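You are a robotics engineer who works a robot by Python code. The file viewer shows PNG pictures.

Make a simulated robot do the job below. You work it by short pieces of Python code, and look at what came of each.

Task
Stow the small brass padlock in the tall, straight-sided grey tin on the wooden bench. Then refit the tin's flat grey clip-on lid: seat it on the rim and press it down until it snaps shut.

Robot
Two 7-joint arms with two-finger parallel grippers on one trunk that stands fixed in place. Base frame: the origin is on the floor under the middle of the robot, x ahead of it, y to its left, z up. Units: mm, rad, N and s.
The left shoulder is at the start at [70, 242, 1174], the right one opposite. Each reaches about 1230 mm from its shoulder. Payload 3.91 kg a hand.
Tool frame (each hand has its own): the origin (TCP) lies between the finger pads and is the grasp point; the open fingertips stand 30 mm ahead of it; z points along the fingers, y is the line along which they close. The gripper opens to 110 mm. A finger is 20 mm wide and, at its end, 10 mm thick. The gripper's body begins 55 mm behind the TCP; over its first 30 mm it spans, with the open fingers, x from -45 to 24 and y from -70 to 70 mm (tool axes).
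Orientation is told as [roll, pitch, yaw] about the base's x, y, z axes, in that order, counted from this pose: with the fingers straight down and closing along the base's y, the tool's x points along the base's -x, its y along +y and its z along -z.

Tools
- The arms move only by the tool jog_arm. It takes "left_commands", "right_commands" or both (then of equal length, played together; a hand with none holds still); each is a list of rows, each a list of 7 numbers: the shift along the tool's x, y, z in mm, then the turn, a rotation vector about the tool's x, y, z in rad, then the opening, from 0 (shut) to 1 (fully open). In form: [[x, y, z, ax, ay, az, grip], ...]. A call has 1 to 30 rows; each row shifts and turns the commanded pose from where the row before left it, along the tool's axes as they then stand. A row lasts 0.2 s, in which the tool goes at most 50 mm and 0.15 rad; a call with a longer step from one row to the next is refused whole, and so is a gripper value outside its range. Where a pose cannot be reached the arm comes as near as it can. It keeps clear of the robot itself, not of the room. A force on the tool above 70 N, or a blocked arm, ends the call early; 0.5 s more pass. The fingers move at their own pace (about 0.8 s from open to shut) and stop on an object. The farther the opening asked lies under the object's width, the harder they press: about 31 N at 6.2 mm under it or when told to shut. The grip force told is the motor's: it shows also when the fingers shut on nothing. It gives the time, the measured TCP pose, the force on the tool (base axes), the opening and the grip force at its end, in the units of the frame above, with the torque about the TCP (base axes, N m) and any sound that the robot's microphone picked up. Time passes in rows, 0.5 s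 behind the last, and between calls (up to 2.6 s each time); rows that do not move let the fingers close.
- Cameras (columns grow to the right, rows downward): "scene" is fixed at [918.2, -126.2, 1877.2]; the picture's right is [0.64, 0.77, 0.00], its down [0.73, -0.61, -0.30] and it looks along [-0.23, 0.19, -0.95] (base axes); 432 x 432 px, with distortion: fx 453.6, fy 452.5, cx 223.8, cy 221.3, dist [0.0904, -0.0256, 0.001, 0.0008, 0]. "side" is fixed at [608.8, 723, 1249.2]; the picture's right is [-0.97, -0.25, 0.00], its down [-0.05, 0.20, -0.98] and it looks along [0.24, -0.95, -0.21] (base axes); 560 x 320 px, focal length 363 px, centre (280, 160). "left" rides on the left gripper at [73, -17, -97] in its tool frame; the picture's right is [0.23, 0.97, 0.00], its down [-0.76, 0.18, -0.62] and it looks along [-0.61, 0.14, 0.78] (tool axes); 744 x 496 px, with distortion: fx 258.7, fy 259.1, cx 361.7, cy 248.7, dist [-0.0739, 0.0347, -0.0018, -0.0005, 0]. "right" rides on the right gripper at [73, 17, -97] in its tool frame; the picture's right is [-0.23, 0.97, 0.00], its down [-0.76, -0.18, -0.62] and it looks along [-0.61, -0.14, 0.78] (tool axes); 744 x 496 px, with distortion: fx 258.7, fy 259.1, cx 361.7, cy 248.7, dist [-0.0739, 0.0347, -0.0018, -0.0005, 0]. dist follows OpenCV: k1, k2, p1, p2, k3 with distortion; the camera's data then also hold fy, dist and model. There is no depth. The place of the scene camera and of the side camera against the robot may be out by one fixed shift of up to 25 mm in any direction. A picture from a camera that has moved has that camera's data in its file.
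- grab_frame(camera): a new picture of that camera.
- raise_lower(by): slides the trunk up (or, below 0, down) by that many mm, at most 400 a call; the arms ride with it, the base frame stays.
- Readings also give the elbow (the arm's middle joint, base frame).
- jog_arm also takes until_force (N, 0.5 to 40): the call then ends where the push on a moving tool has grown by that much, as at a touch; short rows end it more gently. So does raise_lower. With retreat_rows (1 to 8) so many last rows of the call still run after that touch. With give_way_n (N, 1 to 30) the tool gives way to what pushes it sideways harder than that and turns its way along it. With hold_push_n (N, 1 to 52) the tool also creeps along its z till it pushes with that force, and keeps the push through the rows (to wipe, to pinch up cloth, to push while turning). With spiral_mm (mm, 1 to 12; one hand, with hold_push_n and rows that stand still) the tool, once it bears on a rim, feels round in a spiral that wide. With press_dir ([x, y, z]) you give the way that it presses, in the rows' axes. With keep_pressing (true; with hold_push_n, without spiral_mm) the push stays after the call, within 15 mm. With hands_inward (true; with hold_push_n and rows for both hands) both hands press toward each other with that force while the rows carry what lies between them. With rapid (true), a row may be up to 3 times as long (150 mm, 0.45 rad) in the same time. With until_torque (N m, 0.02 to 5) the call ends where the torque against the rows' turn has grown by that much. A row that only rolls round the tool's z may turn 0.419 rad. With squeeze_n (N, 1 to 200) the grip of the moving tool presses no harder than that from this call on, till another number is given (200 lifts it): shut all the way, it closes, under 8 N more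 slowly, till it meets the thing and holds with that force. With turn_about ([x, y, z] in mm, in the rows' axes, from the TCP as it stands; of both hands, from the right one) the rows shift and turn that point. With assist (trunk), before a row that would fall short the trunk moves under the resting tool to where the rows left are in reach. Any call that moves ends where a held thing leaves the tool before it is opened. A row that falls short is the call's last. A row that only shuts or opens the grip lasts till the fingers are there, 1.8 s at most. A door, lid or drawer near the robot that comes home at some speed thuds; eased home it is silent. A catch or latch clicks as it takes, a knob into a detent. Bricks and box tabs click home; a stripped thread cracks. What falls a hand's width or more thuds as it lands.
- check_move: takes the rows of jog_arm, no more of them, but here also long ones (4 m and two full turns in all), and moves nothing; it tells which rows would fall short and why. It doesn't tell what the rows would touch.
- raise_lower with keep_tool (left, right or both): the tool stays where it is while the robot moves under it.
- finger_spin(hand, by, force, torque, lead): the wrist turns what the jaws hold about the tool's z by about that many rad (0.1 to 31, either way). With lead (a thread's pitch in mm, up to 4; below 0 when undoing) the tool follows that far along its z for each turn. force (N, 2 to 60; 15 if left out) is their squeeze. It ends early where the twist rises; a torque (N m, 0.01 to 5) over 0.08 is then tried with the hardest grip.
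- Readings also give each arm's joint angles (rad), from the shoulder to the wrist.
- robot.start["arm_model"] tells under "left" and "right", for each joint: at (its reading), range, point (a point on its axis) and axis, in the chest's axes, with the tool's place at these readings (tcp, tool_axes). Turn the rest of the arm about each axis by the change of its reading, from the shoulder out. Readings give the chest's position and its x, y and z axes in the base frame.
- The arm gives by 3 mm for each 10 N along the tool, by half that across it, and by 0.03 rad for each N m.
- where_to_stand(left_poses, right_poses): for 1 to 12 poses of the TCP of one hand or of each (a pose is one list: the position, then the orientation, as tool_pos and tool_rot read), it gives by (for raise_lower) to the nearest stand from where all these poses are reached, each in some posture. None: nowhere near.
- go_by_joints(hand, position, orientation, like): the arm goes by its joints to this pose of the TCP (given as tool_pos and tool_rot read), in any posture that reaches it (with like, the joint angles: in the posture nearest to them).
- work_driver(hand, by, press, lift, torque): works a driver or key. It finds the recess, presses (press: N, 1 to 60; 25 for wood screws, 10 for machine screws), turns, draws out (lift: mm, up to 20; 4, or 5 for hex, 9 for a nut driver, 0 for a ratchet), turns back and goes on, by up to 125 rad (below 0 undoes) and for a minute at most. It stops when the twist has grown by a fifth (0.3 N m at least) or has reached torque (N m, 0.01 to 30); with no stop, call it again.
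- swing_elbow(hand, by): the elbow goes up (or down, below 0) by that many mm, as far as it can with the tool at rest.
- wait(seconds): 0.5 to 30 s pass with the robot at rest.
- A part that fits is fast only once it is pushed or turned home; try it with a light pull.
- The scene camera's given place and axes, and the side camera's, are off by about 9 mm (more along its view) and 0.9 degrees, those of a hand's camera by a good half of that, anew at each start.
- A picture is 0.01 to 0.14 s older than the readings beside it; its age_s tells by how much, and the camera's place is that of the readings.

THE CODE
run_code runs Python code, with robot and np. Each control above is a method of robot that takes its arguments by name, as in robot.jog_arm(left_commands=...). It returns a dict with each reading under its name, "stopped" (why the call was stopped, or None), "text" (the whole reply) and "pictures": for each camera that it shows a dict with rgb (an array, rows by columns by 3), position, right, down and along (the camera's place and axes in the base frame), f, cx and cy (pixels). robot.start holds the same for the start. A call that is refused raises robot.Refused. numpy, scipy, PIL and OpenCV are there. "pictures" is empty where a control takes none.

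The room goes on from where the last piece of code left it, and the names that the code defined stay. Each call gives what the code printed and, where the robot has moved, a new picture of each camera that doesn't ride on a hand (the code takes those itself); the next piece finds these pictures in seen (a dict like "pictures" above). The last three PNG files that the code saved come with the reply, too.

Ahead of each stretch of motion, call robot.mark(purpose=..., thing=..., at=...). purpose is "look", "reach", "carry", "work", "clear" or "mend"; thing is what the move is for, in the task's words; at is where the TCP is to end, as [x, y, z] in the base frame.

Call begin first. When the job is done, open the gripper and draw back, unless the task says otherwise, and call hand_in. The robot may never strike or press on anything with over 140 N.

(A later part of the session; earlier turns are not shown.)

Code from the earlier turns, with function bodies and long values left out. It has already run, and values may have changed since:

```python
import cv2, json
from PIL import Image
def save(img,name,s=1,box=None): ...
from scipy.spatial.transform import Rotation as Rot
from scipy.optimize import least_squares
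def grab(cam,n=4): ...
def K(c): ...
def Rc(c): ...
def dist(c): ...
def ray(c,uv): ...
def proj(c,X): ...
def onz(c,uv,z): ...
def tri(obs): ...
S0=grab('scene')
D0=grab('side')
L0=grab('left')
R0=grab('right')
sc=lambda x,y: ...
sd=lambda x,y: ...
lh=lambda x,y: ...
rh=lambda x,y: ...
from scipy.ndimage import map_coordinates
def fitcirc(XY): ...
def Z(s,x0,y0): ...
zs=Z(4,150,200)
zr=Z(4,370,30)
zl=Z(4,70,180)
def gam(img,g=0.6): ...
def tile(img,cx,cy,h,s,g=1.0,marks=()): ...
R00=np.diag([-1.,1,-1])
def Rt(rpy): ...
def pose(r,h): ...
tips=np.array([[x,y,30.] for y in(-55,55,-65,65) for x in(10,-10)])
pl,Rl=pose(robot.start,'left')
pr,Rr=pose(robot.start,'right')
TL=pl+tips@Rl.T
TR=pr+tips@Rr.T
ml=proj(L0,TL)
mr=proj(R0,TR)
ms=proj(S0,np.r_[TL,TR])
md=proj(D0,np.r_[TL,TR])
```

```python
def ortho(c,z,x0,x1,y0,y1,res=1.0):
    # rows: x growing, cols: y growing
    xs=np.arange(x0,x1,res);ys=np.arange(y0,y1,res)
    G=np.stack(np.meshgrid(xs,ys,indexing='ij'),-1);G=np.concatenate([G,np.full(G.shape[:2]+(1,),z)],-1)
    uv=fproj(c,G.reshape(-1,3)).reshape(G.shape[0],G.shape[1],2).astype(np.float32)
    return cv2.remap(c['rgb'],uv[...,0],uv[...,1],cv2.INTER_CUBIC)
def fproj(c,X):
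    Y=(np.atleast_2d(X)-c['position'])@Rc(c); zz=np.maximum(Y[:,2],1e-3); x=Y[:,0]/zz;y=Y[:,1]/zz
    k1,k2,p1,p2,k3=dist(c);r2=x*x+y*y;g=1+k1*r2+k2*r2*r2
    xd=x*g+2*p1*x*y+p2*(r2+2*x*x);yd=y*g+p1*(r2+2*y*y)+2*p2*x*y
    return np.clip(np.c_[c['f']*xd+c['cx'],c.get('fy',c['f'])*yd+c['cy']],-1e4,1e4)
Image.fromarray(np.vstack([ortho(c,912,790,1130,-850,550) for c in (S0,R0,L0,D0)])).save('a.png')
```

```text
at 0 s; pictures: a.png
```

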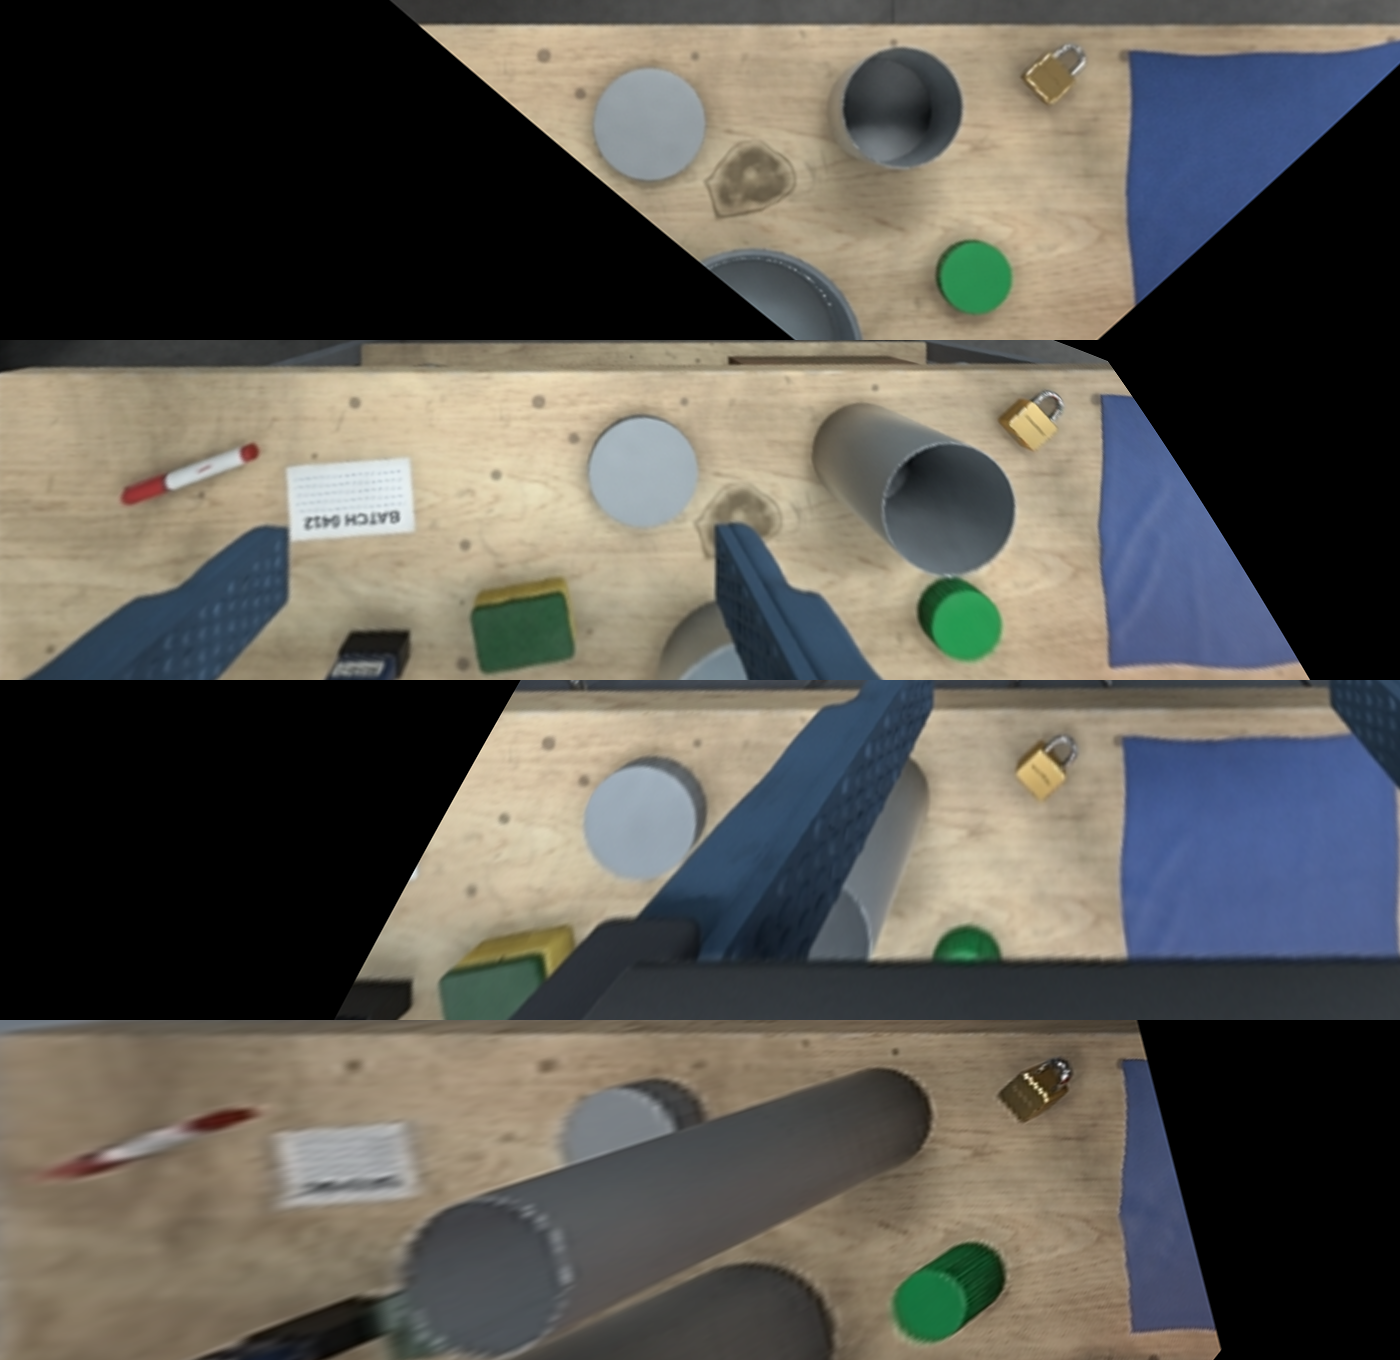

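```python
from scipy.ndimage import gaussian_filter
def knot(c,xy,z,rad=5,win=7):
    res=.25;o=ortho(c,z,xy[0]-25,xy[0]+25,xy[1]-25,xy[1]+25,res).astype(float).mean(2)
    d=gaussian_filter(o,rad*.6/res)-gaussian_filter(o,rad*1.2/res)
    n=int(25/res);w=int(win/res);s=d[n-w:n+w,n-w:n+w];i,j=np.unravel_index(s.argmin(),s.shape)
    return proj(c,[xy[0]+(i-w)*res,xy[1]+(j-w)*res,z]),s.min()
views={'S0':('scene',S0),'R0':('right',R0),'L0':('left',L0),'D0':('side',D0)}
off={'S0':0,'R0':340,'L0':680,'D0':1020}
kn={'a':{'S0':(544,55),'R0':(538,401),'L0':(548,743),'D0':(546,1066)},
'b':{'S0':(580,93),'R0':(573,438),'L0':(584,780)},
'c':{'S0':(695,55),'R0':(684,401),'L0':(697,743),'D0':(697,1065)},
'd':{'S0':(893,42),'R0':(875,387),'D0':(895,1052)},
'e':{'R0':(355,402),'D0':(353,1066)},
'f':{'R0':(496,474),'L0':(504,818)},
'g':{'R0':(465,545),'L0':(471,890)}}
krad={'a':6,'b':5,'c':4,'d':3,'e':6,'f':5,'g':5}
obs=[] # (view,point,uv,sigma)
pts={}
for k,o in kn.items():
    for v,(u,w) in o.items():
        xy=(790+w-off[v],u-850);uv,s=knot(views[v][1],xy,912,krad[k],4);obs.append((v,k,uv,.25));pts[k]=np.array(xy,float)
man={'cl':{'S0':(1128,50),'R0':(1101,395),'L0':(1122,736),'D0':(1122,1059)},'cl2':{'R0':(1109,666),'D0':(1131,1332)},
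'p1':{'R0':(409,458),'D0':(406,1123)},'p2':{'R0':(414,531),'D0':(417,1197)},'p3':{'R0':(286,466),'D0':(274,1131)}}
for k,o in man.items():
    for v,(u,w) in o.items():
        xy=(790+w-off[v],u-850);obs.append((v,k,proj(views[v][1],[*xy,912]),.8));pts[k]=np.array(xy,float)
fixed=[('L0',TL[0],(253.3,178.8),1),('L0',TL[1],(254,209.8),1),('L0',TL[2],(452,218.8),1),('L0',TL[3],(439.2,244.5),1),
('R0',TR[0],(261.6,219.5),1),('R0',TR[1],(275.3,244),1),('R0',TR[2],(449,178.5),1),('R0',TR[3],(450.3,209.3),1),
('D0',(TL[6]+TL[7])/2,(400.3,94),.7),('D0',TL[1],(387,91),1),('D0',(TR[0]+TR[1])/2,(313,64.3),.5),('D0',(TR[2]+TR[3])/2,(305.5,62.3),.5),
('S0',(TL[1]+TL[5])/2,(246,71),1.5),('S0',TL[4],(236.5,65),1.5),('S0',(TL[3]+TL[7])/2,(302.5,29.7),1.5),('S0',(TR[3]+TR[7])/2,(100.5,338.5),1.5)]
cams=['scene','side','left','right']
def corr(c,p):
    R=Rc(c);U,_,Vt=np.linalg.svd(R);R=U@Vt;R2=R@Rot.from_rotvec(p[3:6]).as_matrix();d=dict(c)
    d['position']=c['position']+R@p[:3];d['right'],d['down'],d['along']=R2.T;return d
circ={'lid':np.array([915,-203,922,54.]),'rim':np.array([900,25,1030,52.])}
cobs=[] # (view,circle,uvs,sigma)
def BA(verbose=True,ztprior=None):
    pk=list(pts);ck=list(circ);vk=[v for v in views if views[v][0] in('left','right')]
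    x0=np.r_[np.zeros(24),912,np.concatenate([pts[k] for k in pk]),np.concatenate([circ[k] for k in ck]),np.zeros(6*len(vk))]
    n1=25+2*len(pk);n2=n1+4*len(ck)
    def un(x):
        cp={c:x[6*i:6*i+6] for i,c in enumerate(cams)}
        V={v:corr(c,cp[n]) for v,(n,c) in views.items()}
        V2=dict(V)
        for i,v in enumerate(vk): V2[v]=corr(V[v],x[n2+6*i:n2+6*i+6])
        return cp,V,V2,{k:np.r_[x[25+2*i:27+2*i],x[24]] for i,k in enumerate(pk)},{k:x[n1+4*i:n1+4*i+4] for i,k in enumerate(ck)}
    def res(x):
        cp,V,V2,PP,C=un(x);r=[]
        for v,k,uv,s in obs: r.append((fproj(V2[v],PP[k])[0]-uv)/s)
        for v,X,uv,s in fixed: r.append((fproj(V[v],X)[0]-uv)/s)
        for v,k,uvs,s in cobs:
            q=onz(V2[v],uvs,C[k][2])[:,:2];r.append((np.linalg.norm(q-C[k][:2],axis=1)-C[k][3])/s)
        for c in cams: r.append(cp[c]/(np.array([12,12,14,.012,.012,.012]) if c in('scene','side') else np.array([3,3,4,.006,.006,.006])))
        r.append(x[n2:]/np.tile([.4,.4,.4,.0015,.0015,.0015],len(vk)))
        r.append((x[n1:n2]-x0[n1:n2])/100)
        if ztprior: r.append([(x[24]-ztprior[0])/ztprior[1]])
        return np.concatenate(r)
    s=least_squares(res,x0,x_scale='jac',loss='soft_l1',f_scale=2.5)
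    cp,V,V2,PP,C=un(s.x);sd_=np.sqrt(np.diag(np.linalg.pinv(s.jac.T@s.jac)))
    if verbose:
        for c in cams: print(c,cp[c][:3].round(1),np.degrees(cp[c][3:]).round(2))
        print('zt',s.x[24].round(1),sd_[24].round(1),'cost',s.cost,len(s.fun))
        for i,k in enumerate(ck): print(k,C[k].round(2),sd_[n1+4*i:n1+4*i+4].round(2))
        print([(v,k,(fproj(V2[v],PP[k])[0]-uv).round(1).tolist()) for v,k,uv,s_ in obs if np.abs(fproj(V2[v],PP[k])[0]-uv).max()>2*s_])
    for k in pk: pts[k]=PP[k][:2]
    for k in ck: circ[k]=C[k]
    return cp,V2,s.x[24]
cp,V,zt=BA()
Image.fromarray(np.vstack([ortho(V[v],zt+11,840,990,-290,260,.4) for v in V])).save('a.png')
```

```text
scene [ 3.   4.6 10.2] [-0.26  0.13  0.04]
side [-10.2   0.5 -16. ] [-0.46 -0.31  0.3 ]
left [4.9 0.3 1.7] [0.49 0.09 0.33]
right [ 4.2  1.1 -5.2] [0.26 0.09 0.24]
zt 897.8 1.7 cost 17.83694390770807 140
lid [ 915. -203.  922.   54.] [100. 100. 100. 100.]
rim [ 900.   25. 1030.   52.] [100. 100. 100. 100.]
[]
at 0 s; pictures: a.png
```

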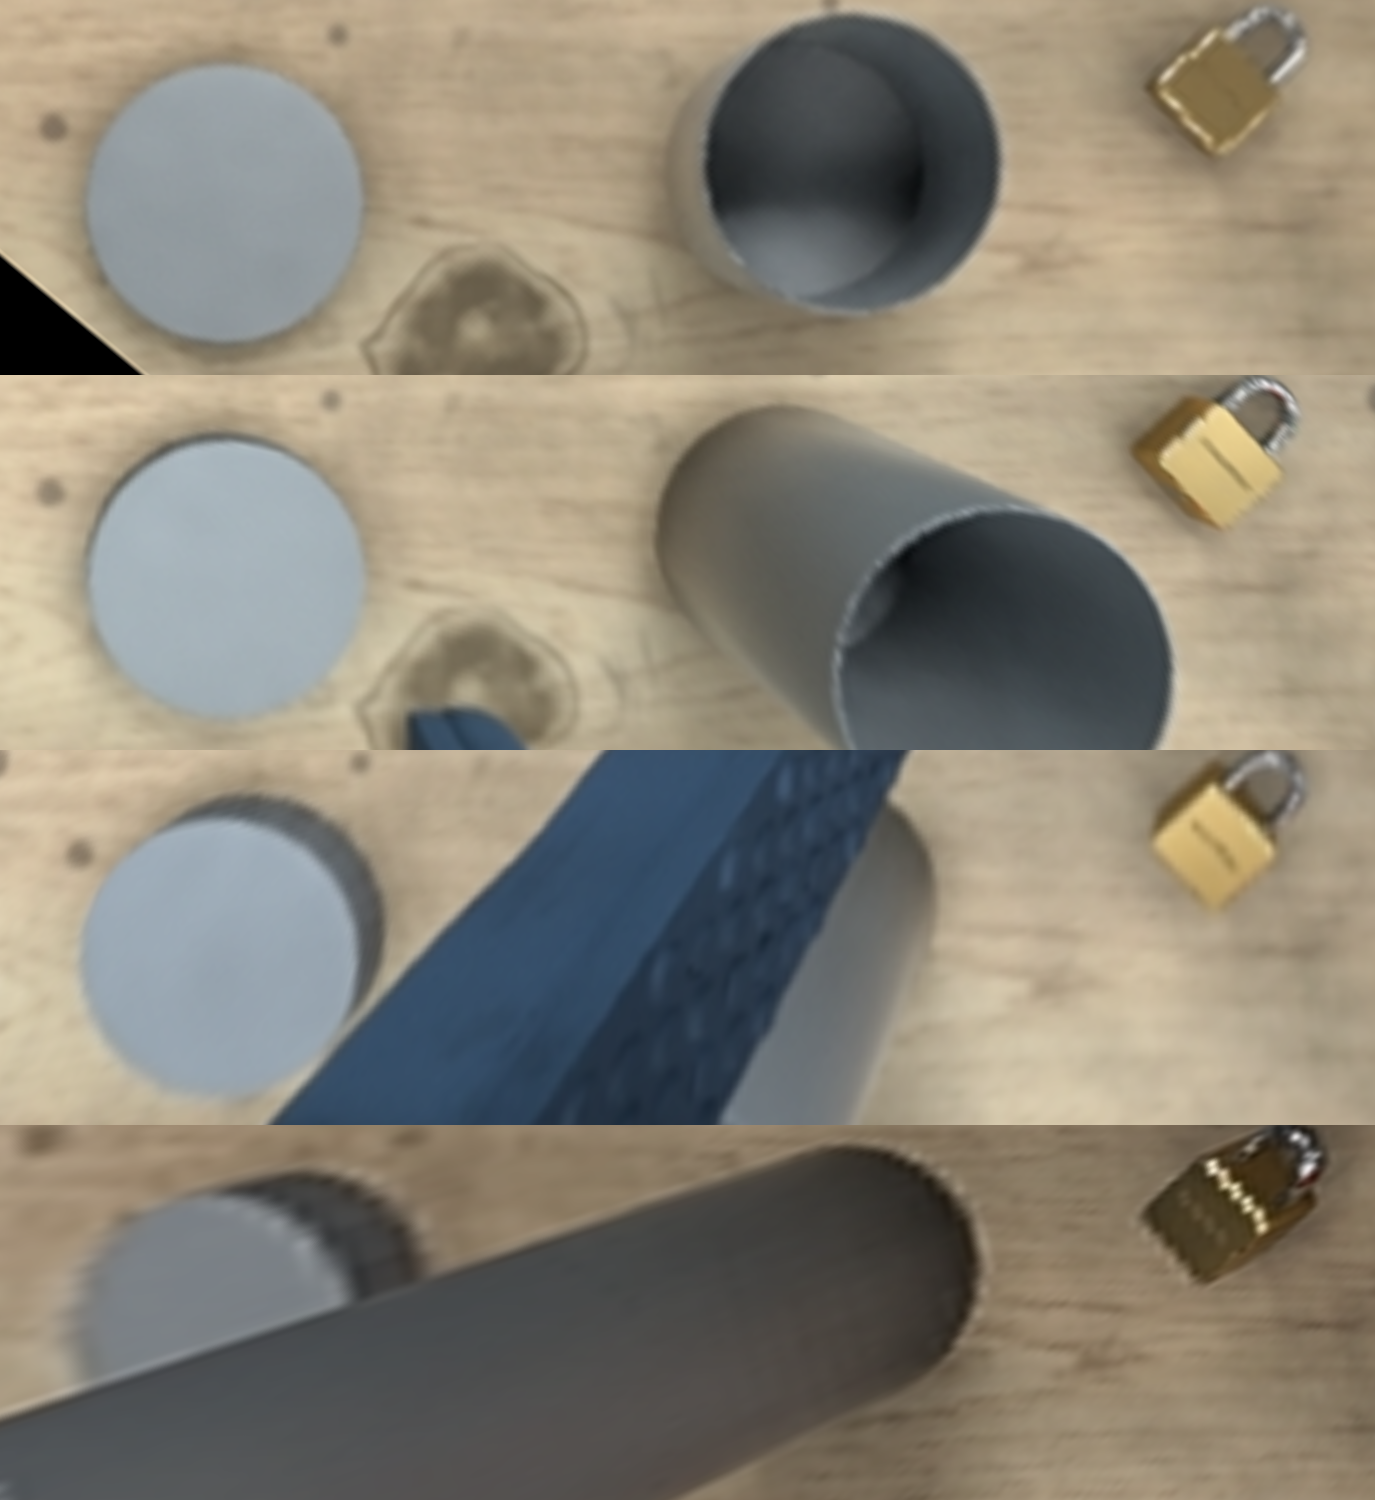

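```python
def edge(c,C,angs,feat,sign,w=4,step=.1):
    F=feat(c['rgb'].astype(float));out=[];rs=np.arange(-w,w+1e-6,step)+C[3]
    for a in np.radians(angs):
        p=0
        for da in(-.015,0,.015):
            X=np.c_[C[0]+rs*np.cos(a+da),C[1]+rs*np.sin(a+da),np.full(len(rs),C[2])];uv=fproj(c,X)
            p=p+map_coordinates(F,[uv[:,1],uv[:,0]],order=1)
        pxmm=np.linalg.norm(uv[-1]-uv[0])/(2*w)
        g=sign*np.gradient(gaussian_filter(p,.6/pxmm/step,mode='nearest'));i=g.argmax()
        if 2<i<len(rs)-3: out.append(fproj(c,[C[0]+rs[i]*np.cos(a),C[1]+rs[i]*np.sin(a),C[2]])[0])
    return np.array(out)
rb=lambda I:I[...,0]-I[...,2]; gr=lambda I:I.mean(2); bl=lambda I:I[...,2]
lid0=np.array([921.5,-200,910.5,55.3])
e={}
e['S0']=edge(V['S0'],lid0,np.arange(0,360,8),rb,1)
e['R0']=np.r_[edge(V['R0'],lid0,np.arange(-70,120,8),rb,1),edge(V['R0'],lid0,np.arange(160,250,8),bl,-1)]
e['L0']=np.r_[edge(V['L0'],lid0,np.arange(-120,30,8),rb,1,6),edge(V['L0'],lid0,np.arange(80,190,8),bl,-1,6)]
e['D0']=edge(V['D0'],lid0,np.arange(100,170,8),bl,-1,10)
for v in e: print(v,len(e[v]),fitcirc(onz(V[v],e[v],lid0[2])[:,:2]))
rim0=np.r_[tri([(V['S0'],sc(533,404)),(V['D0'],sd(617,184)),(V['R0'],rh(853,957))])[0],53];print(rim0)
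Image.fromarray(np.hstack([ortho(V[v],rim0[2],rim0[0]-70,rim0[0]+70,rim0[1]-70,rim0[1]+70,.3) for v in('S0','R0','D0')])).save('a.png')
```

```text
S0 45 (array([ 921.34541908, -200.2211238 ]), np.float64(55.72726486963326), np.float64(0.17411749767804624))
R0 36 (array([ 921.31230069, -199.76519898]), np.float64(55.19318588779692), np.float64(0.2480826734807529))
L0 33 (array([ 921.76038205, -200.89659835]), np.float64(55.600780800313736), np.float64(0.27823401799862985))
D0 9 (array([ 909.3735822 , -189.00428554]), np.float64(39.94618160244964), np.float64(1.5297851273521184))
[ 905.3   30.2 1022.7   53. ]
at 0 s; pictures: a.png
```

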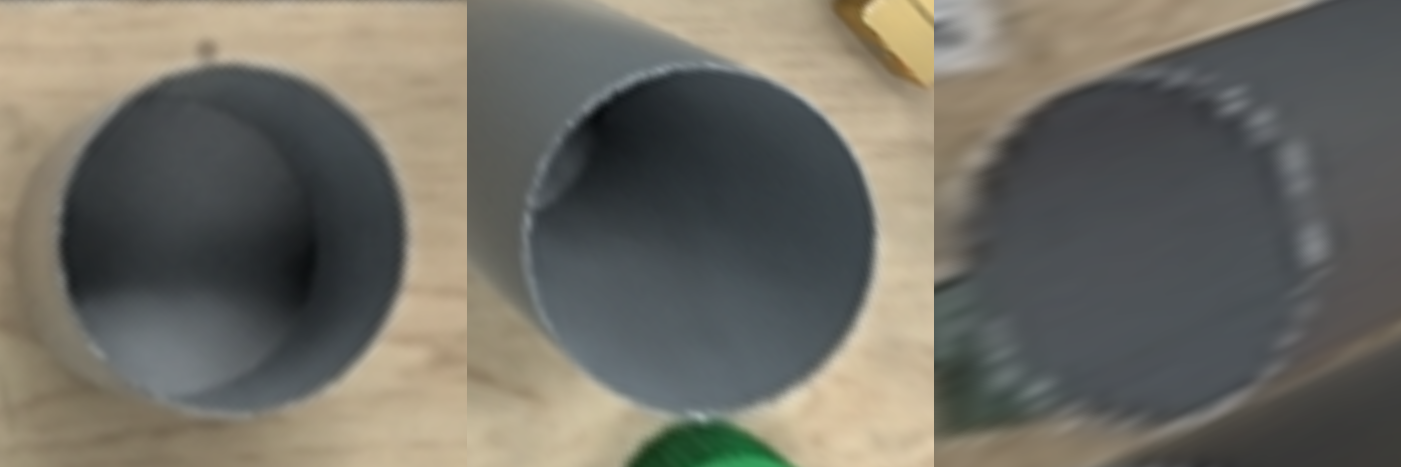

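```python
circ['lid']=lid0;circ['rim']=rim0
for v in('S0','R0','L0'): cobs.append((v,'lid',e[v],1.0))
cobs.append(('S0','rim',edge(V['S0'],rim0,np.arange(0,200,8),rb,1),1.0))
cobs.append(('R0','rim',edge(V['R0'],rim0,np.r_[-48:-15:8,30:150:8],rb,1),1.0))
cobs.append(('D0','rim',Z(10,190,165)([(188,232),(236,266),(350,286),(465,286),(585,266),(660,238),(675,208),(350,156),(310,164)]),1.5))
cp,V,zt=BA()
Image.fromarray(np.hstack([ortho(V[v],zt+19,830,920,155,245,.25) for v in V])).save('a.png')
def rows_path(p0,R0_,g0,way,vmax=40,wmax=.13,ease=True):
    """way: list of (p,R,g); straight segments -> jog rows"""
    rows=[];p,R,g=np.array(p0,float),R0_,g0
    for (p1,R1,g1) in way:
        p1=np.array(p1,float);rv=Rot.from_matrix(R.T@R1).as_rotvec()
        n=int(max(1,np.ceil(np.linalg.norm(p1-p)/vmax*(1.5 if ease else 1)),np.ceil(np.linalg.norm(rv)/wmax*(1.5 if ease else 1))))
        pa,Ra=p,R
        for i in range(1,n+1):
            t=i/n;s=t*t*(3-2*t) if ease else t
            pb=p+(p1-p)*s;Rb=R@Rot.from_rotvec(rv*s).as_matrix()
            rows.append([*map(float,Ra.T@(pb-pa)),*map(float,Rot.from_matrix(Ra.T@Rb).as_rotvec()),float(g1)]);pa,Ra=pb,Rb
        p,R,g=p1,R1,g1
    return rows
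yw=-0.78
print(robot.where_to_stand(left_poses=[[876,198,935,0,0,yw],[905,30,1080,0,0,yw],[905,30,975,0,0,yw]],right_poses=[[905,-200,930,0,0,0],[890,30,1090,0,0,0]])['text'])
rows=rows_path(pl,Rl,1,[([876,198,1030],Rt([0,0,yw]),.65),([876,198,935],Rt([0,0,yw]),.65),([876,198,1085],Rt([0,0,yw]),.65),([905,30,1085],Rt([0,0,yw]),.65),([905,30,975],Rt([0,0,yw]),.65)],vmax=60,ease=False)
print(robot.check_move(left_commands=rows))
rows=rows_path(pr,Rr,1,[([890,-200,1030],Rt([0,0,0]),1),([890,-200,930],Rt([0,0,0]),1),([890,-200,1090],Rt([0,0,0]),1),([890,30,1090],Rt([0,0,0]),1)],vmax=60,ease=False)
print(robot.check_move(right_commands=rows))
```

```text
scene [ 2.2  5.3 11.6] [-0.21  0.17 -0.  ]
side [-10.    0.6 -15.8] [-0.46 -0.32  0.26]
left [4.9 0.4 1.7] [0.54 0.1  0.31]
right [ 4.1  1.2 -5.5] [0.27 0.12 0.25]
zt 898.0 1.5 cost 25.536395043391956 308
lid [ 920.89 -199.63  911.43   55.4 ] [1.39 0.93 1.37 0.17]
rim [ 906.39   29.23 1025.03   52.86] [1.13 0.84 1.08 0.26]
[]
by: 0.0
{'stopped': None, 'text': 'every row is in reach', 'every row is in reach': '', 'pictures': {}}
{'stopped': None, 'text': 'every row is in reach', 'every row is in reach': '', 'pictures': {}}
at 0 s; pictures: scene, side, a.png
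```

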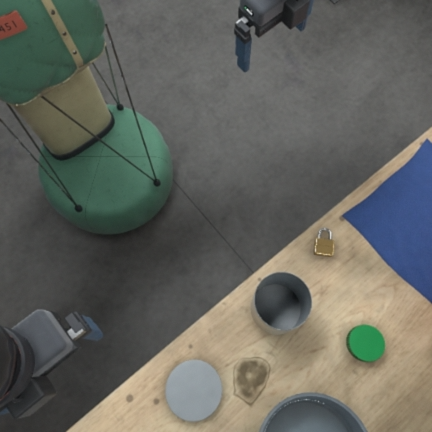

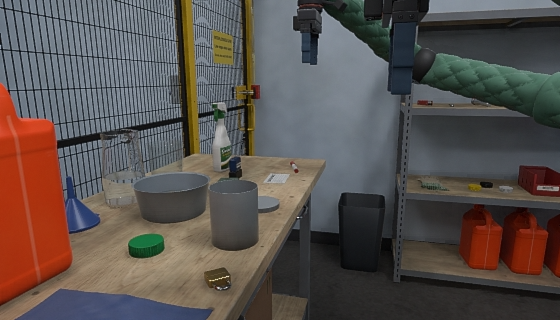

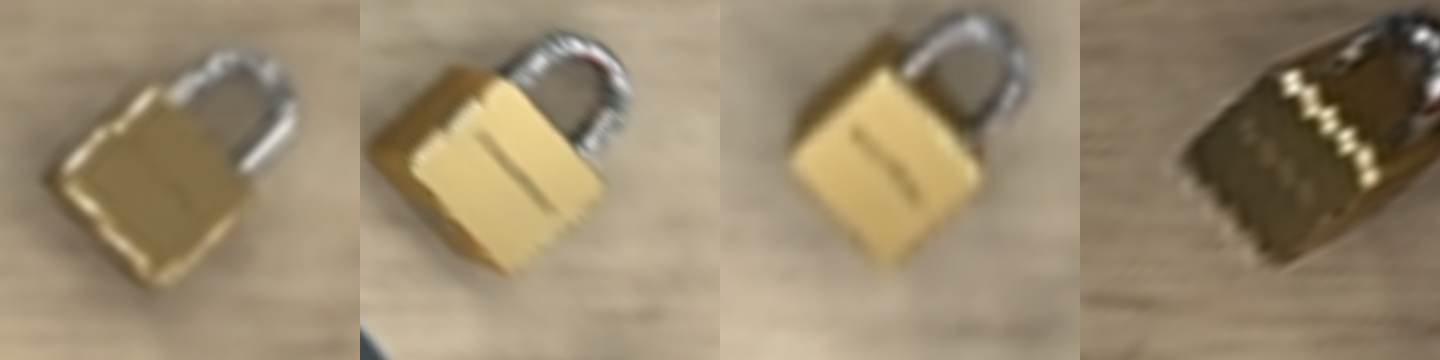

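```python
cmd={'left':(pl,Rl,1.),'right':(pr,Rr,1.)}
def show(r,hs=('left','right')):
    print('t',r['t'],'stopped:',r['stopped'],[ (k,r[k]) for k in r if 'sound' in k or 'heard' in k])
    for h in hs: print(h,r[h+'_tool_pos'],r[h+'_tool_rot'],'F',r[h+'_contact_force'],'T',r[h+'_torque'],'w',r[h+'_grip_width'],r[h+'_finger_force'],'q',r[h+'_joint angles'],'el',r[h+'_elbow'])
def go(h,way,vmax=40,ease=True,**kw):
    global last
    rows=rows_path(*cmd[h],way,vmax=vmax,ease=ease)
    last=robot.jog_arm(**{h+'_commands':rows},**kw)
    cmd[h]=(np.array(way[-1][0],float),way[-1][1],way[-1][2]) if not last['stopped'] else (*pose(last,h),way[-1][2])
    show(last,[h]);return last
yw=-0.82
robot.mark(purpose='reach',thing='small brass padlock',at=[873,195,1050])
r=go('left',[([873,195,1050],Rt([0,0,yw]),.6)],vmax=45)
print(r['text'])
L1=grab('left');views['L1']=('left',L1);rL1=r
save(L1['rgb'],'a.png',2)
```

```text
t 3.7 stopped: None []
left [874.2, 194.6, 1049.9] [0.004, 0.001, -0.816] F [0.4, 0.0, 0.6] T [0.01, 0.0, 0.0] w 65.8 0.0 q [1.623, 0.677, -1.508, 1.55, 1.599, -1.66, 0.059] el [512.5, 553.0, 1201.3]
t: 3.7
left_tool_pos: [874.2, 194.6, 1049.9]
left_tool_rot: [0.004, 0.001, -0.816]
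left_contact_force: [0.4, 0.0, 0.6]
left_torque: [0.01, 0.0, 0.0]
left_grip_width: 65.8
left_finger_force: 0.0
left_joint angles: [1.623, 0.677, -1.508, 1.55, 1.599, -1.66, 0.059]
left_elbow: [512.5, 553.0, 1201.3]
right_tool_pos: [795.7, -280.8, 1323.8]
right_tool_rot: [0.0, 0.002, 0.0]
right_contact_force: [0.4, -0.2, 0.1]
right_torque: [0.03, -0.02, -0.01]
right_grip_width: 110.0
right_finger_force: 0.1
right_joint angles: [1.857, 0.778, -1.318, 1.564, -1.358, 2.014, -2.281]
right_elbow: [460.9, -597.6, 1298.8]
left joints allow a turn about the tool's z of: [2.967, -2.967]
trunk travel left (down, up): [-619.0, 321.0]
chest position: [12.9, -1.9, 1173.9]
chest axes: [[0.9999, 0.0, -0.0109], [0.0, 1.0, 0.0005], [0.0109, -0.0005, 0.9999]]
at 4 s; pictures: scene, side, a.png
```

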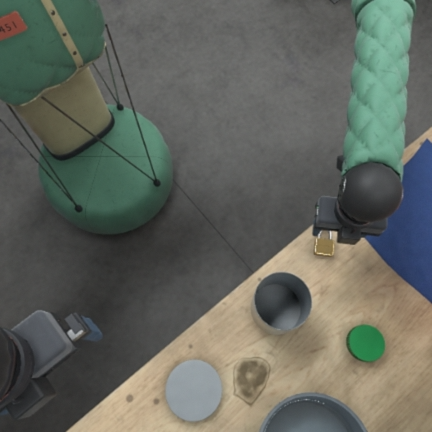

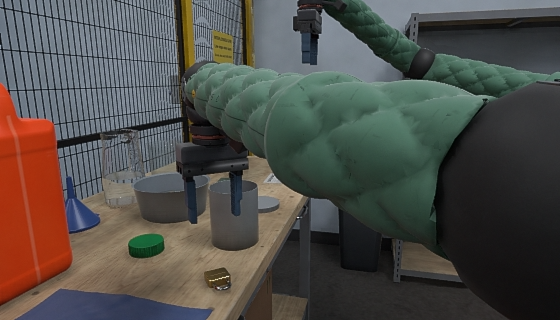

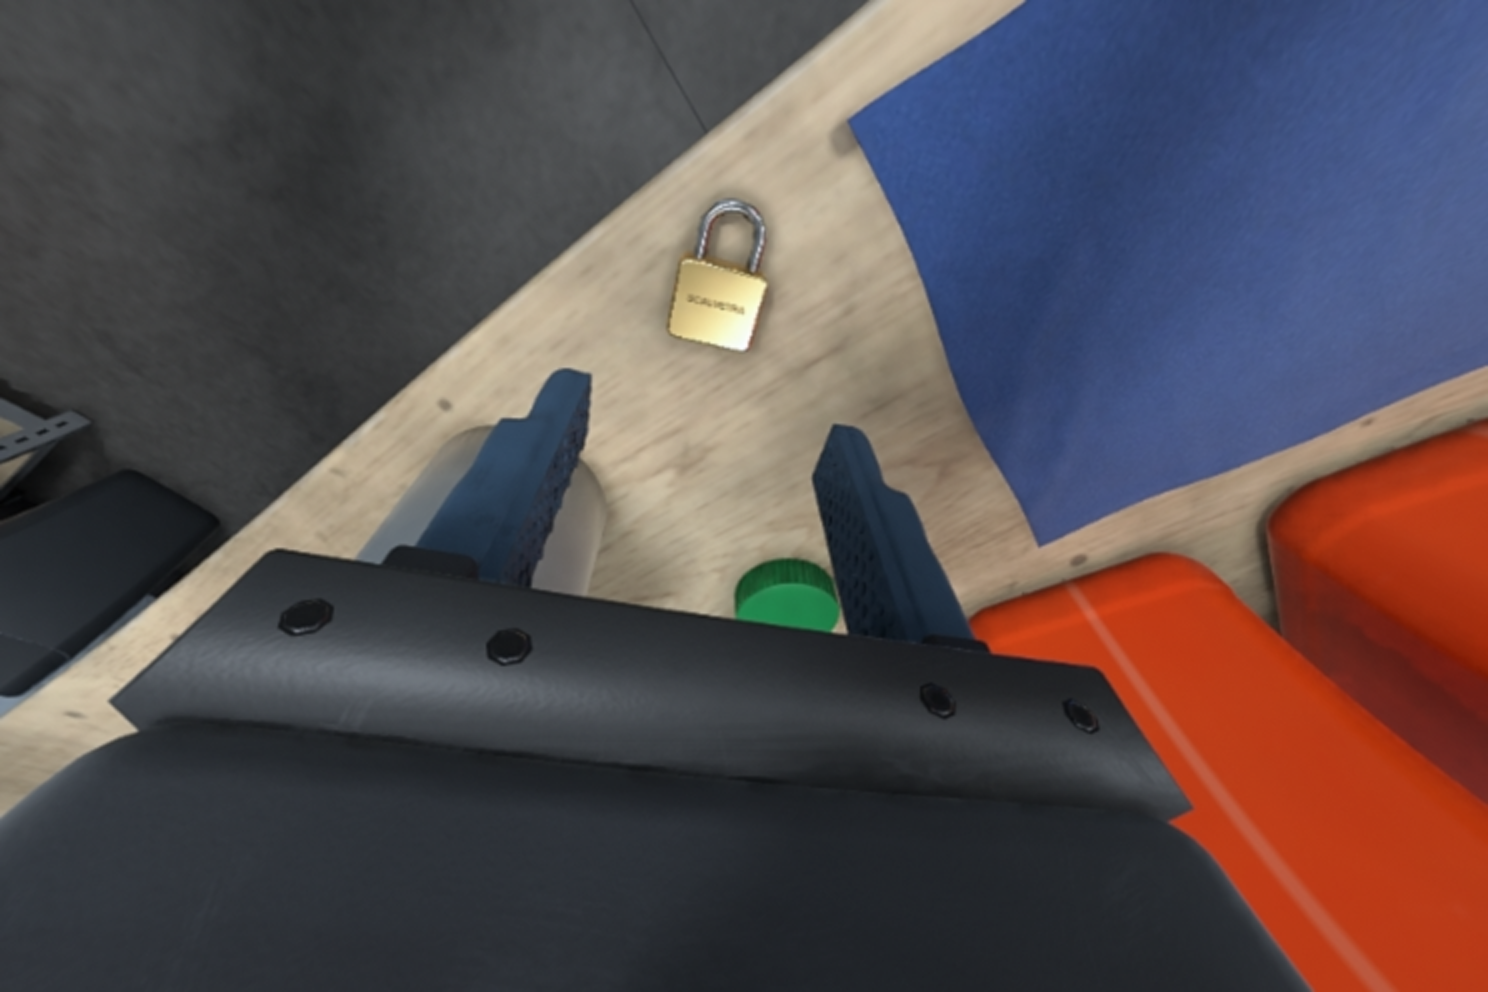

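```python
c=corr(L1,cp['left'])
for k in 'acd':
    uv,s=knot(c,pts[k],zt,krad[k],8);print(k,uv,proj(c,np.r_[pts[k],zt]),s)
    if k in 'cd': obs.append(('L1',k,uv,.25))
for k,uv in (('cl',(423.3,60)),('cl2',(519,273.3))):
    print(k,proj(c,np.r_[pts[k],zt]));obs.append(('L1',k,np.array(uv),.9))
xy=onz(c,(539,280),zt)[:2];pts['h']=xy;krad['h']=6
for v,cc in(('L1',c),('R0',V['R0']),('D0',V['D0'])):
    uv,s=knot(cc,xy,zt,6,7);print(v,uv,proj(cc,np.r_[xy,zt]),s);obs.append((v,'h',uv,.4))
cp,V,zt=BA()
Image.fromarray(np.hstack([ortho(V[v],zt+17,830,920,155,245,.2) for v in('L1','R0','S0')])).save('a.png')
q=onz(V['L1'],np.array([(680,258),(768,276),(748,352),(667,335)])/2,zt+17);print(q,q.mean(0))
D1=grab('side');save(gam(D1['rgb']),'b.png',8,(160,110,290,240))
```

```text
a [ 90.04561316 319.4893032 ] [ 91.61966961 318.34768689] -20.15777268657216
c [139.52860126 275.80442852] [141.83903342 281.16647068] -25.02117223716575
d [222.08699519 202.02293105] [223.25486554 201.07814483] -21.4109262409564
cl [425.57489154  58.13182004]
cl2 [520.60904261 271.73453044]
L1 [538.71979889 279.7595444 ] [539. 280.] -16.293829212946605
R0 [629.39438777 209.8193559 ] [628.62771763 210.28425479] -17.480882916152666
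D0 [ 35.25935725 292.78405087] [ 36.08611431 291.89151201] -16.606461362156267
scene [ 2.   5.2 12.6] [-0.24  0.17  0.05]
side [ -9.8   0.1 -14. ] [-0.44 -0.31  0.32]
left [5.  0.2 1.3] [0.45 0.14 0.14]
right [ 4.   0.9 -5.4] [0.22 0.12 0.29]
zt 899.1 1.0 cost 75.23641751877324 328
lid [ 920.64 -199.78  912.33   55.34] [0.87 0.69 0.97 0.14]
rim [ 906.27   28.57 1025.83   52.77] [0.68 0.61 0.73 0.25]
[('L1', 'c', [0.2, 4.0]), ('L1', 'd', [-0.1, -0.8])]
[[849.65919745 194.33997687 916.11679538]
 [876.32269355 221.32560246 916.11679538]
 [900.57086001 196.12692711 916.11679538]
 [873.18267819 169.7100578  916.11679538]] [874.9338573  195.37564106 916.11679538]
at 4 s; pictures: a.png, b.png
```

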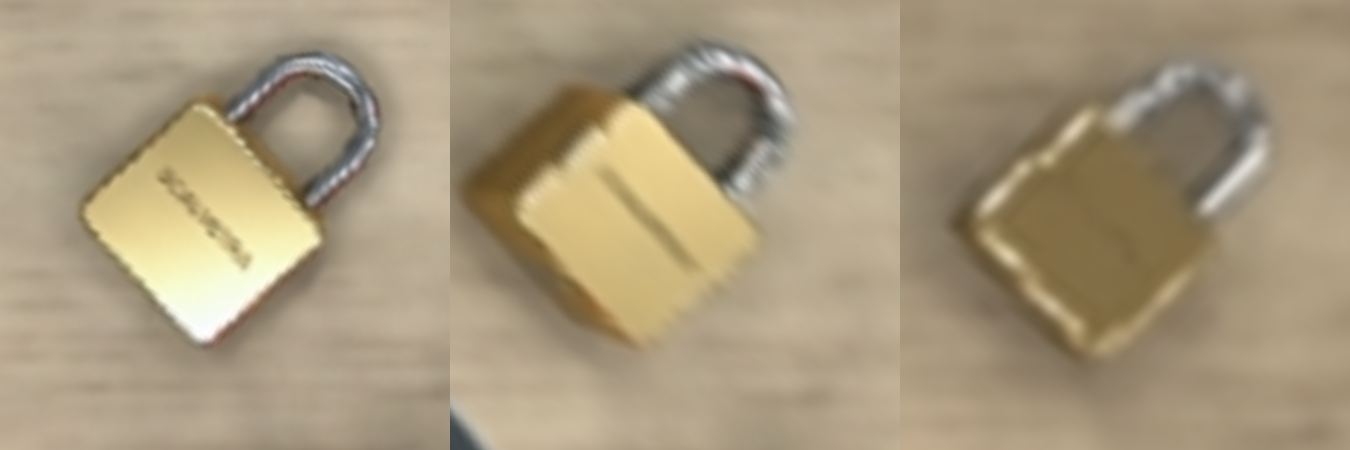

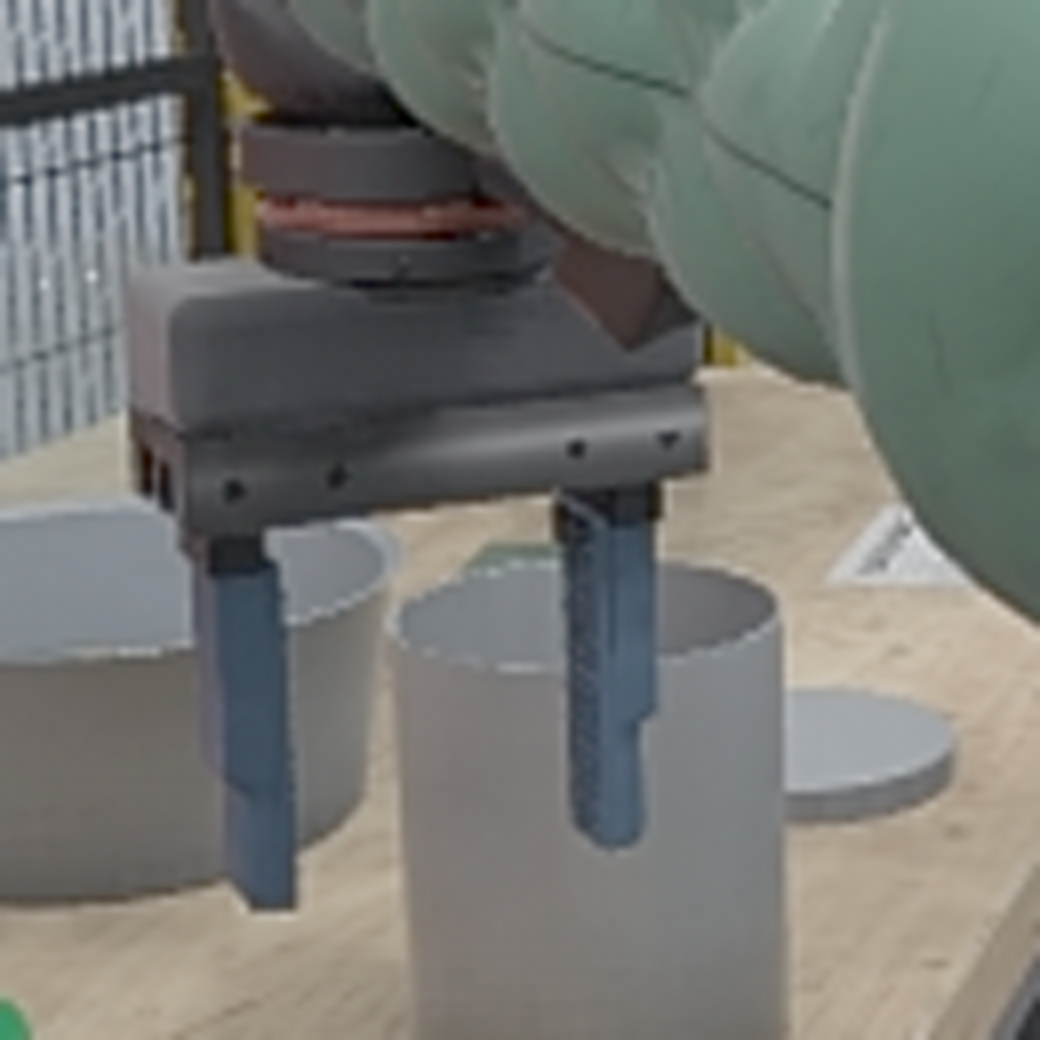

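```python
obs[:]=[o for o in obs if not(o[0]=='L1' and o[1]=='c')]
cp,V,zt=BA()
yw=-0.80
robot.mark(purpose='reach',thing='small brass padlock',at=[874,196,935])
r=go('left',[([874,196,935],Rt([0,0,yw]),.6),([874,196,935],Rt([0,0,yw]),0)],vmax=30)
L2=grab('left');rL2=r
save(L2['rgb'],'a.png',2)
```

```text
scene [ 2.6  5.2 12.2] [-0.23  0.11  0.  ]
side [ -9.3   0.2 -13.5] [-0.45 -0.34  0.3 ]
left [4.9 0.5 1.4] [0.57 0.12 0.3 ]
right [ 4.1  1.1 -5.6] [0.24 0.1  0.24]
zt 898.8 0.9 cost 27.32289125212848 326
lid [ 920.67 -199.95  912.11   55.36] [0.86 0.71 0.95 0.14]
rim [ 906.11   28.61 1025.66   52.79] [0.66 0.63 0.72 0.25]
[]
t 6.4 stopped: None []
left [874.8, 193.6, 935.4] [0.001, 0.001, -0.801] F [-1.1, 0.0, 0.7] T [0.03, -0.04, -0.01] w 39.4 30.6 q [1.536, 0.681, -1.58, 1.557, 1.534, -1.531, 0.077] el [514.3, 551.2, 1151.2]
at 6 s; pictures: scene, side, a.png
```

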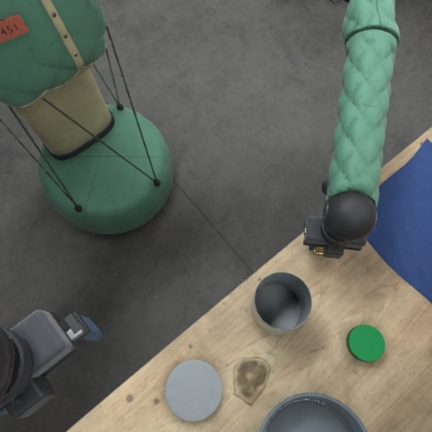

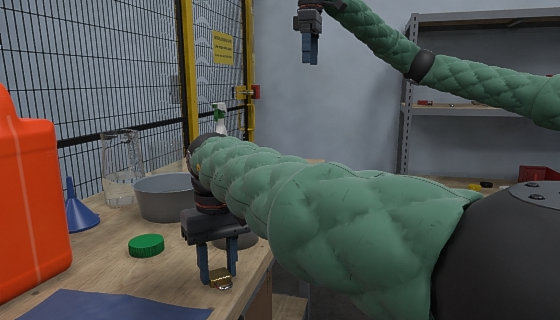

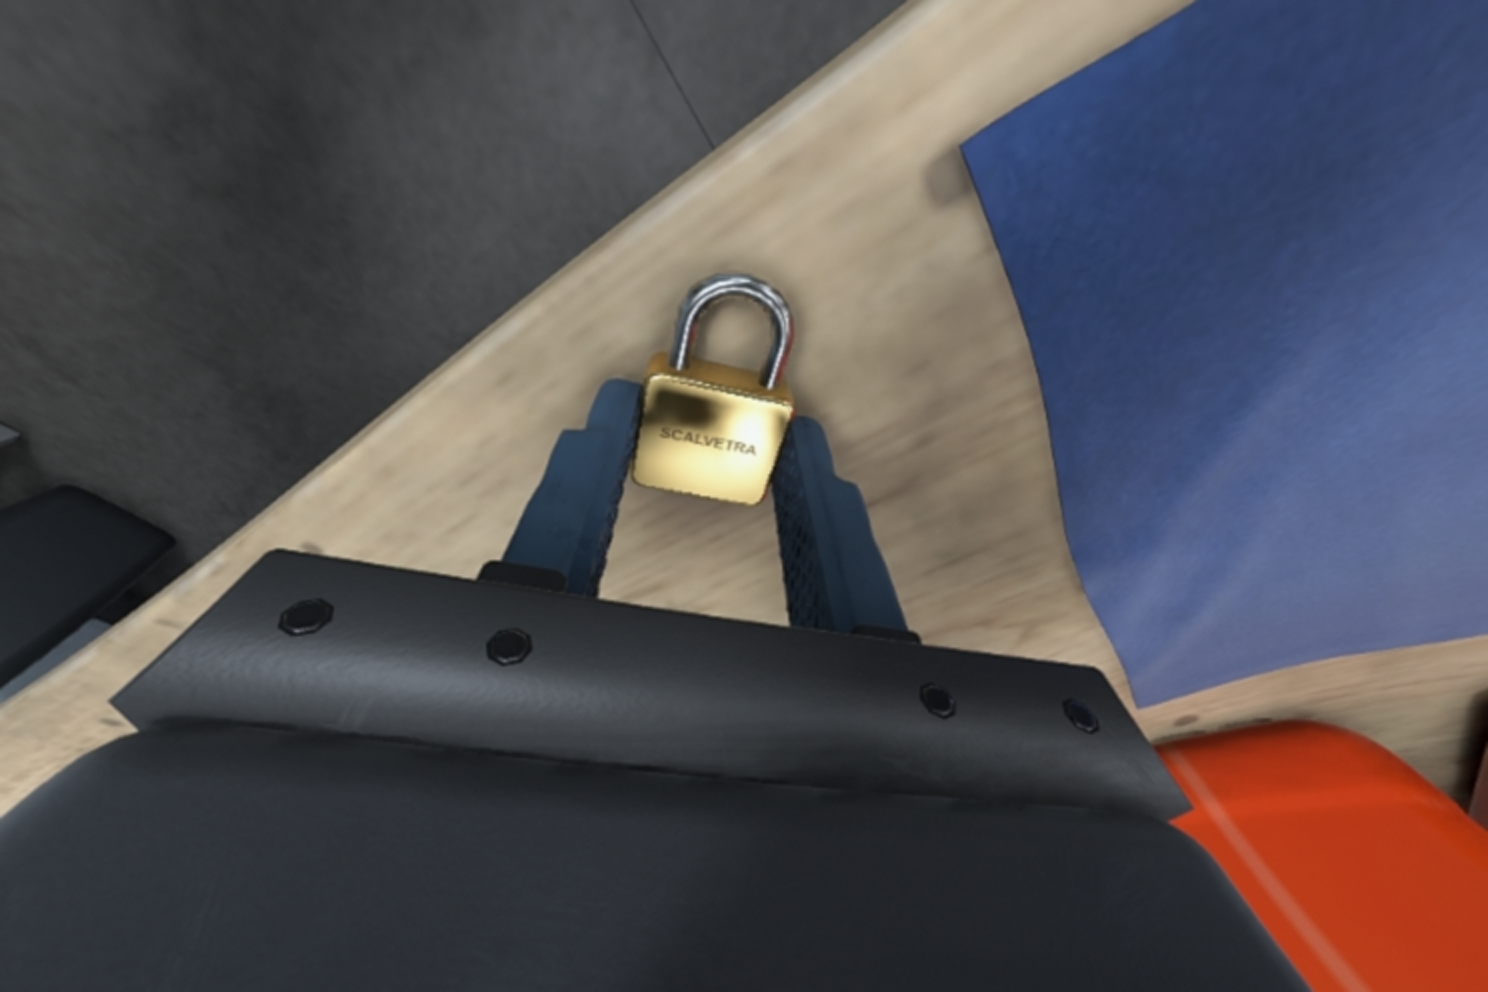

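```python
from scipy.special import comb
def rows_bez(p0,R0_,g0,ctrl,R1,g1,vmax=42,n=None,grip_span=(0,1),rot_span=(0,1)):
    Pn=np.array([p0,*ctrl],float);m=len(Pn)-1;u=np.linspace(0,1,400)
    B=sum(comb(m,i)*(u**i*(1-u)**(m-i))[:,None]*Pn[i] for i in range(m+1))
    L=np.r_[0,np.cumsum(np.linalg.norm(np.diff(B,axis=0),axis=1))];rv=Rot.from_matrix(R0_.T@R1).as_rotvec()
    if n is None: n=int(max(np.ceil(L[-1]*1.5/vmax),np.ceil(np.linalg.norm(rv)*1.5/.14/(rot_span[1]-rot_span[0]))))
    rows=[];pa,Ra=Pn[0],R0_
    for i in range(1,n+1):
        t=i/n;s=t*t*(3-2*t);pb=np.array([np.interp(s*L[-1],L,B[:,k]) for k in range(3)])
        Rb=R0_@Rot.from_rotvec(rv*np.interp(s,rot_span,(0,1))).as_matrix()
        rows.append([*map(float,Ra.T@(pb-pa)),*map(float,Rot.from_matrix(Ra.T@Rb).as_rotvec()),float(g1 if s>=grip_span[0] else g0)]);pa,Ra=pb,Rb
    return rows,B
def bez(h,ctrl,R1,g1,vmax=42,grip_span=(0,1),rot_span=(0,1),**kw):
    global last
    rows,B=rows_bez(*cmd[h],ctrl,R1,g1,vmax,None,grip_span,rot_span)
    last=robot.jog_arm(**{h+'_commands':rows},**kw)
    cmd[h]=(np.array(ctrl[-1],float),R1,g1) if not last['stopped'] else (*pose(last,h),g1)
    show(last,[h]);return last
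ctrl=[[874,196,1100],[874,196,1120],[909,26,1110],[909,26,1082]]
rows,B=rows_bez(*cmd['left'],ctrl,Rt([0,0,yw]),0)
d=np.linalg.norm(B[:,:2]-circ['rim'][:2],axis=1);print('lowest TCP near tin',B[d<115,2].min())
assert B[d<115,2].min()>1075
robot.mark(purpose='carry',thing='small brass padlock',at=[909,26,1082])
r=bez('left',ctrl,Rt([0,0,yw]),0)
L3=grab('left');rL3=r;R3=grab('right')
save(L3['rgb'],'a.png',2);save(R3['rgb'],'b.png',2)
```

```text
lowest TCP near tin 1082.0
t 9.3 stopped: None []
left [909.7, 26.0, 1083.1] [0.001, 0.001, -0.801] F [0.1, 0.5, -1.5] T [-0.04, -0.01, 0.0] w 39.4 30.8 q [1.681, 0.389, -1.52, 1.342, 1.639, -1.676, 0.161] el [583.0, 411.1, 1228.8]
at 9 s; pictures: scene, side, a.png, b.png
```

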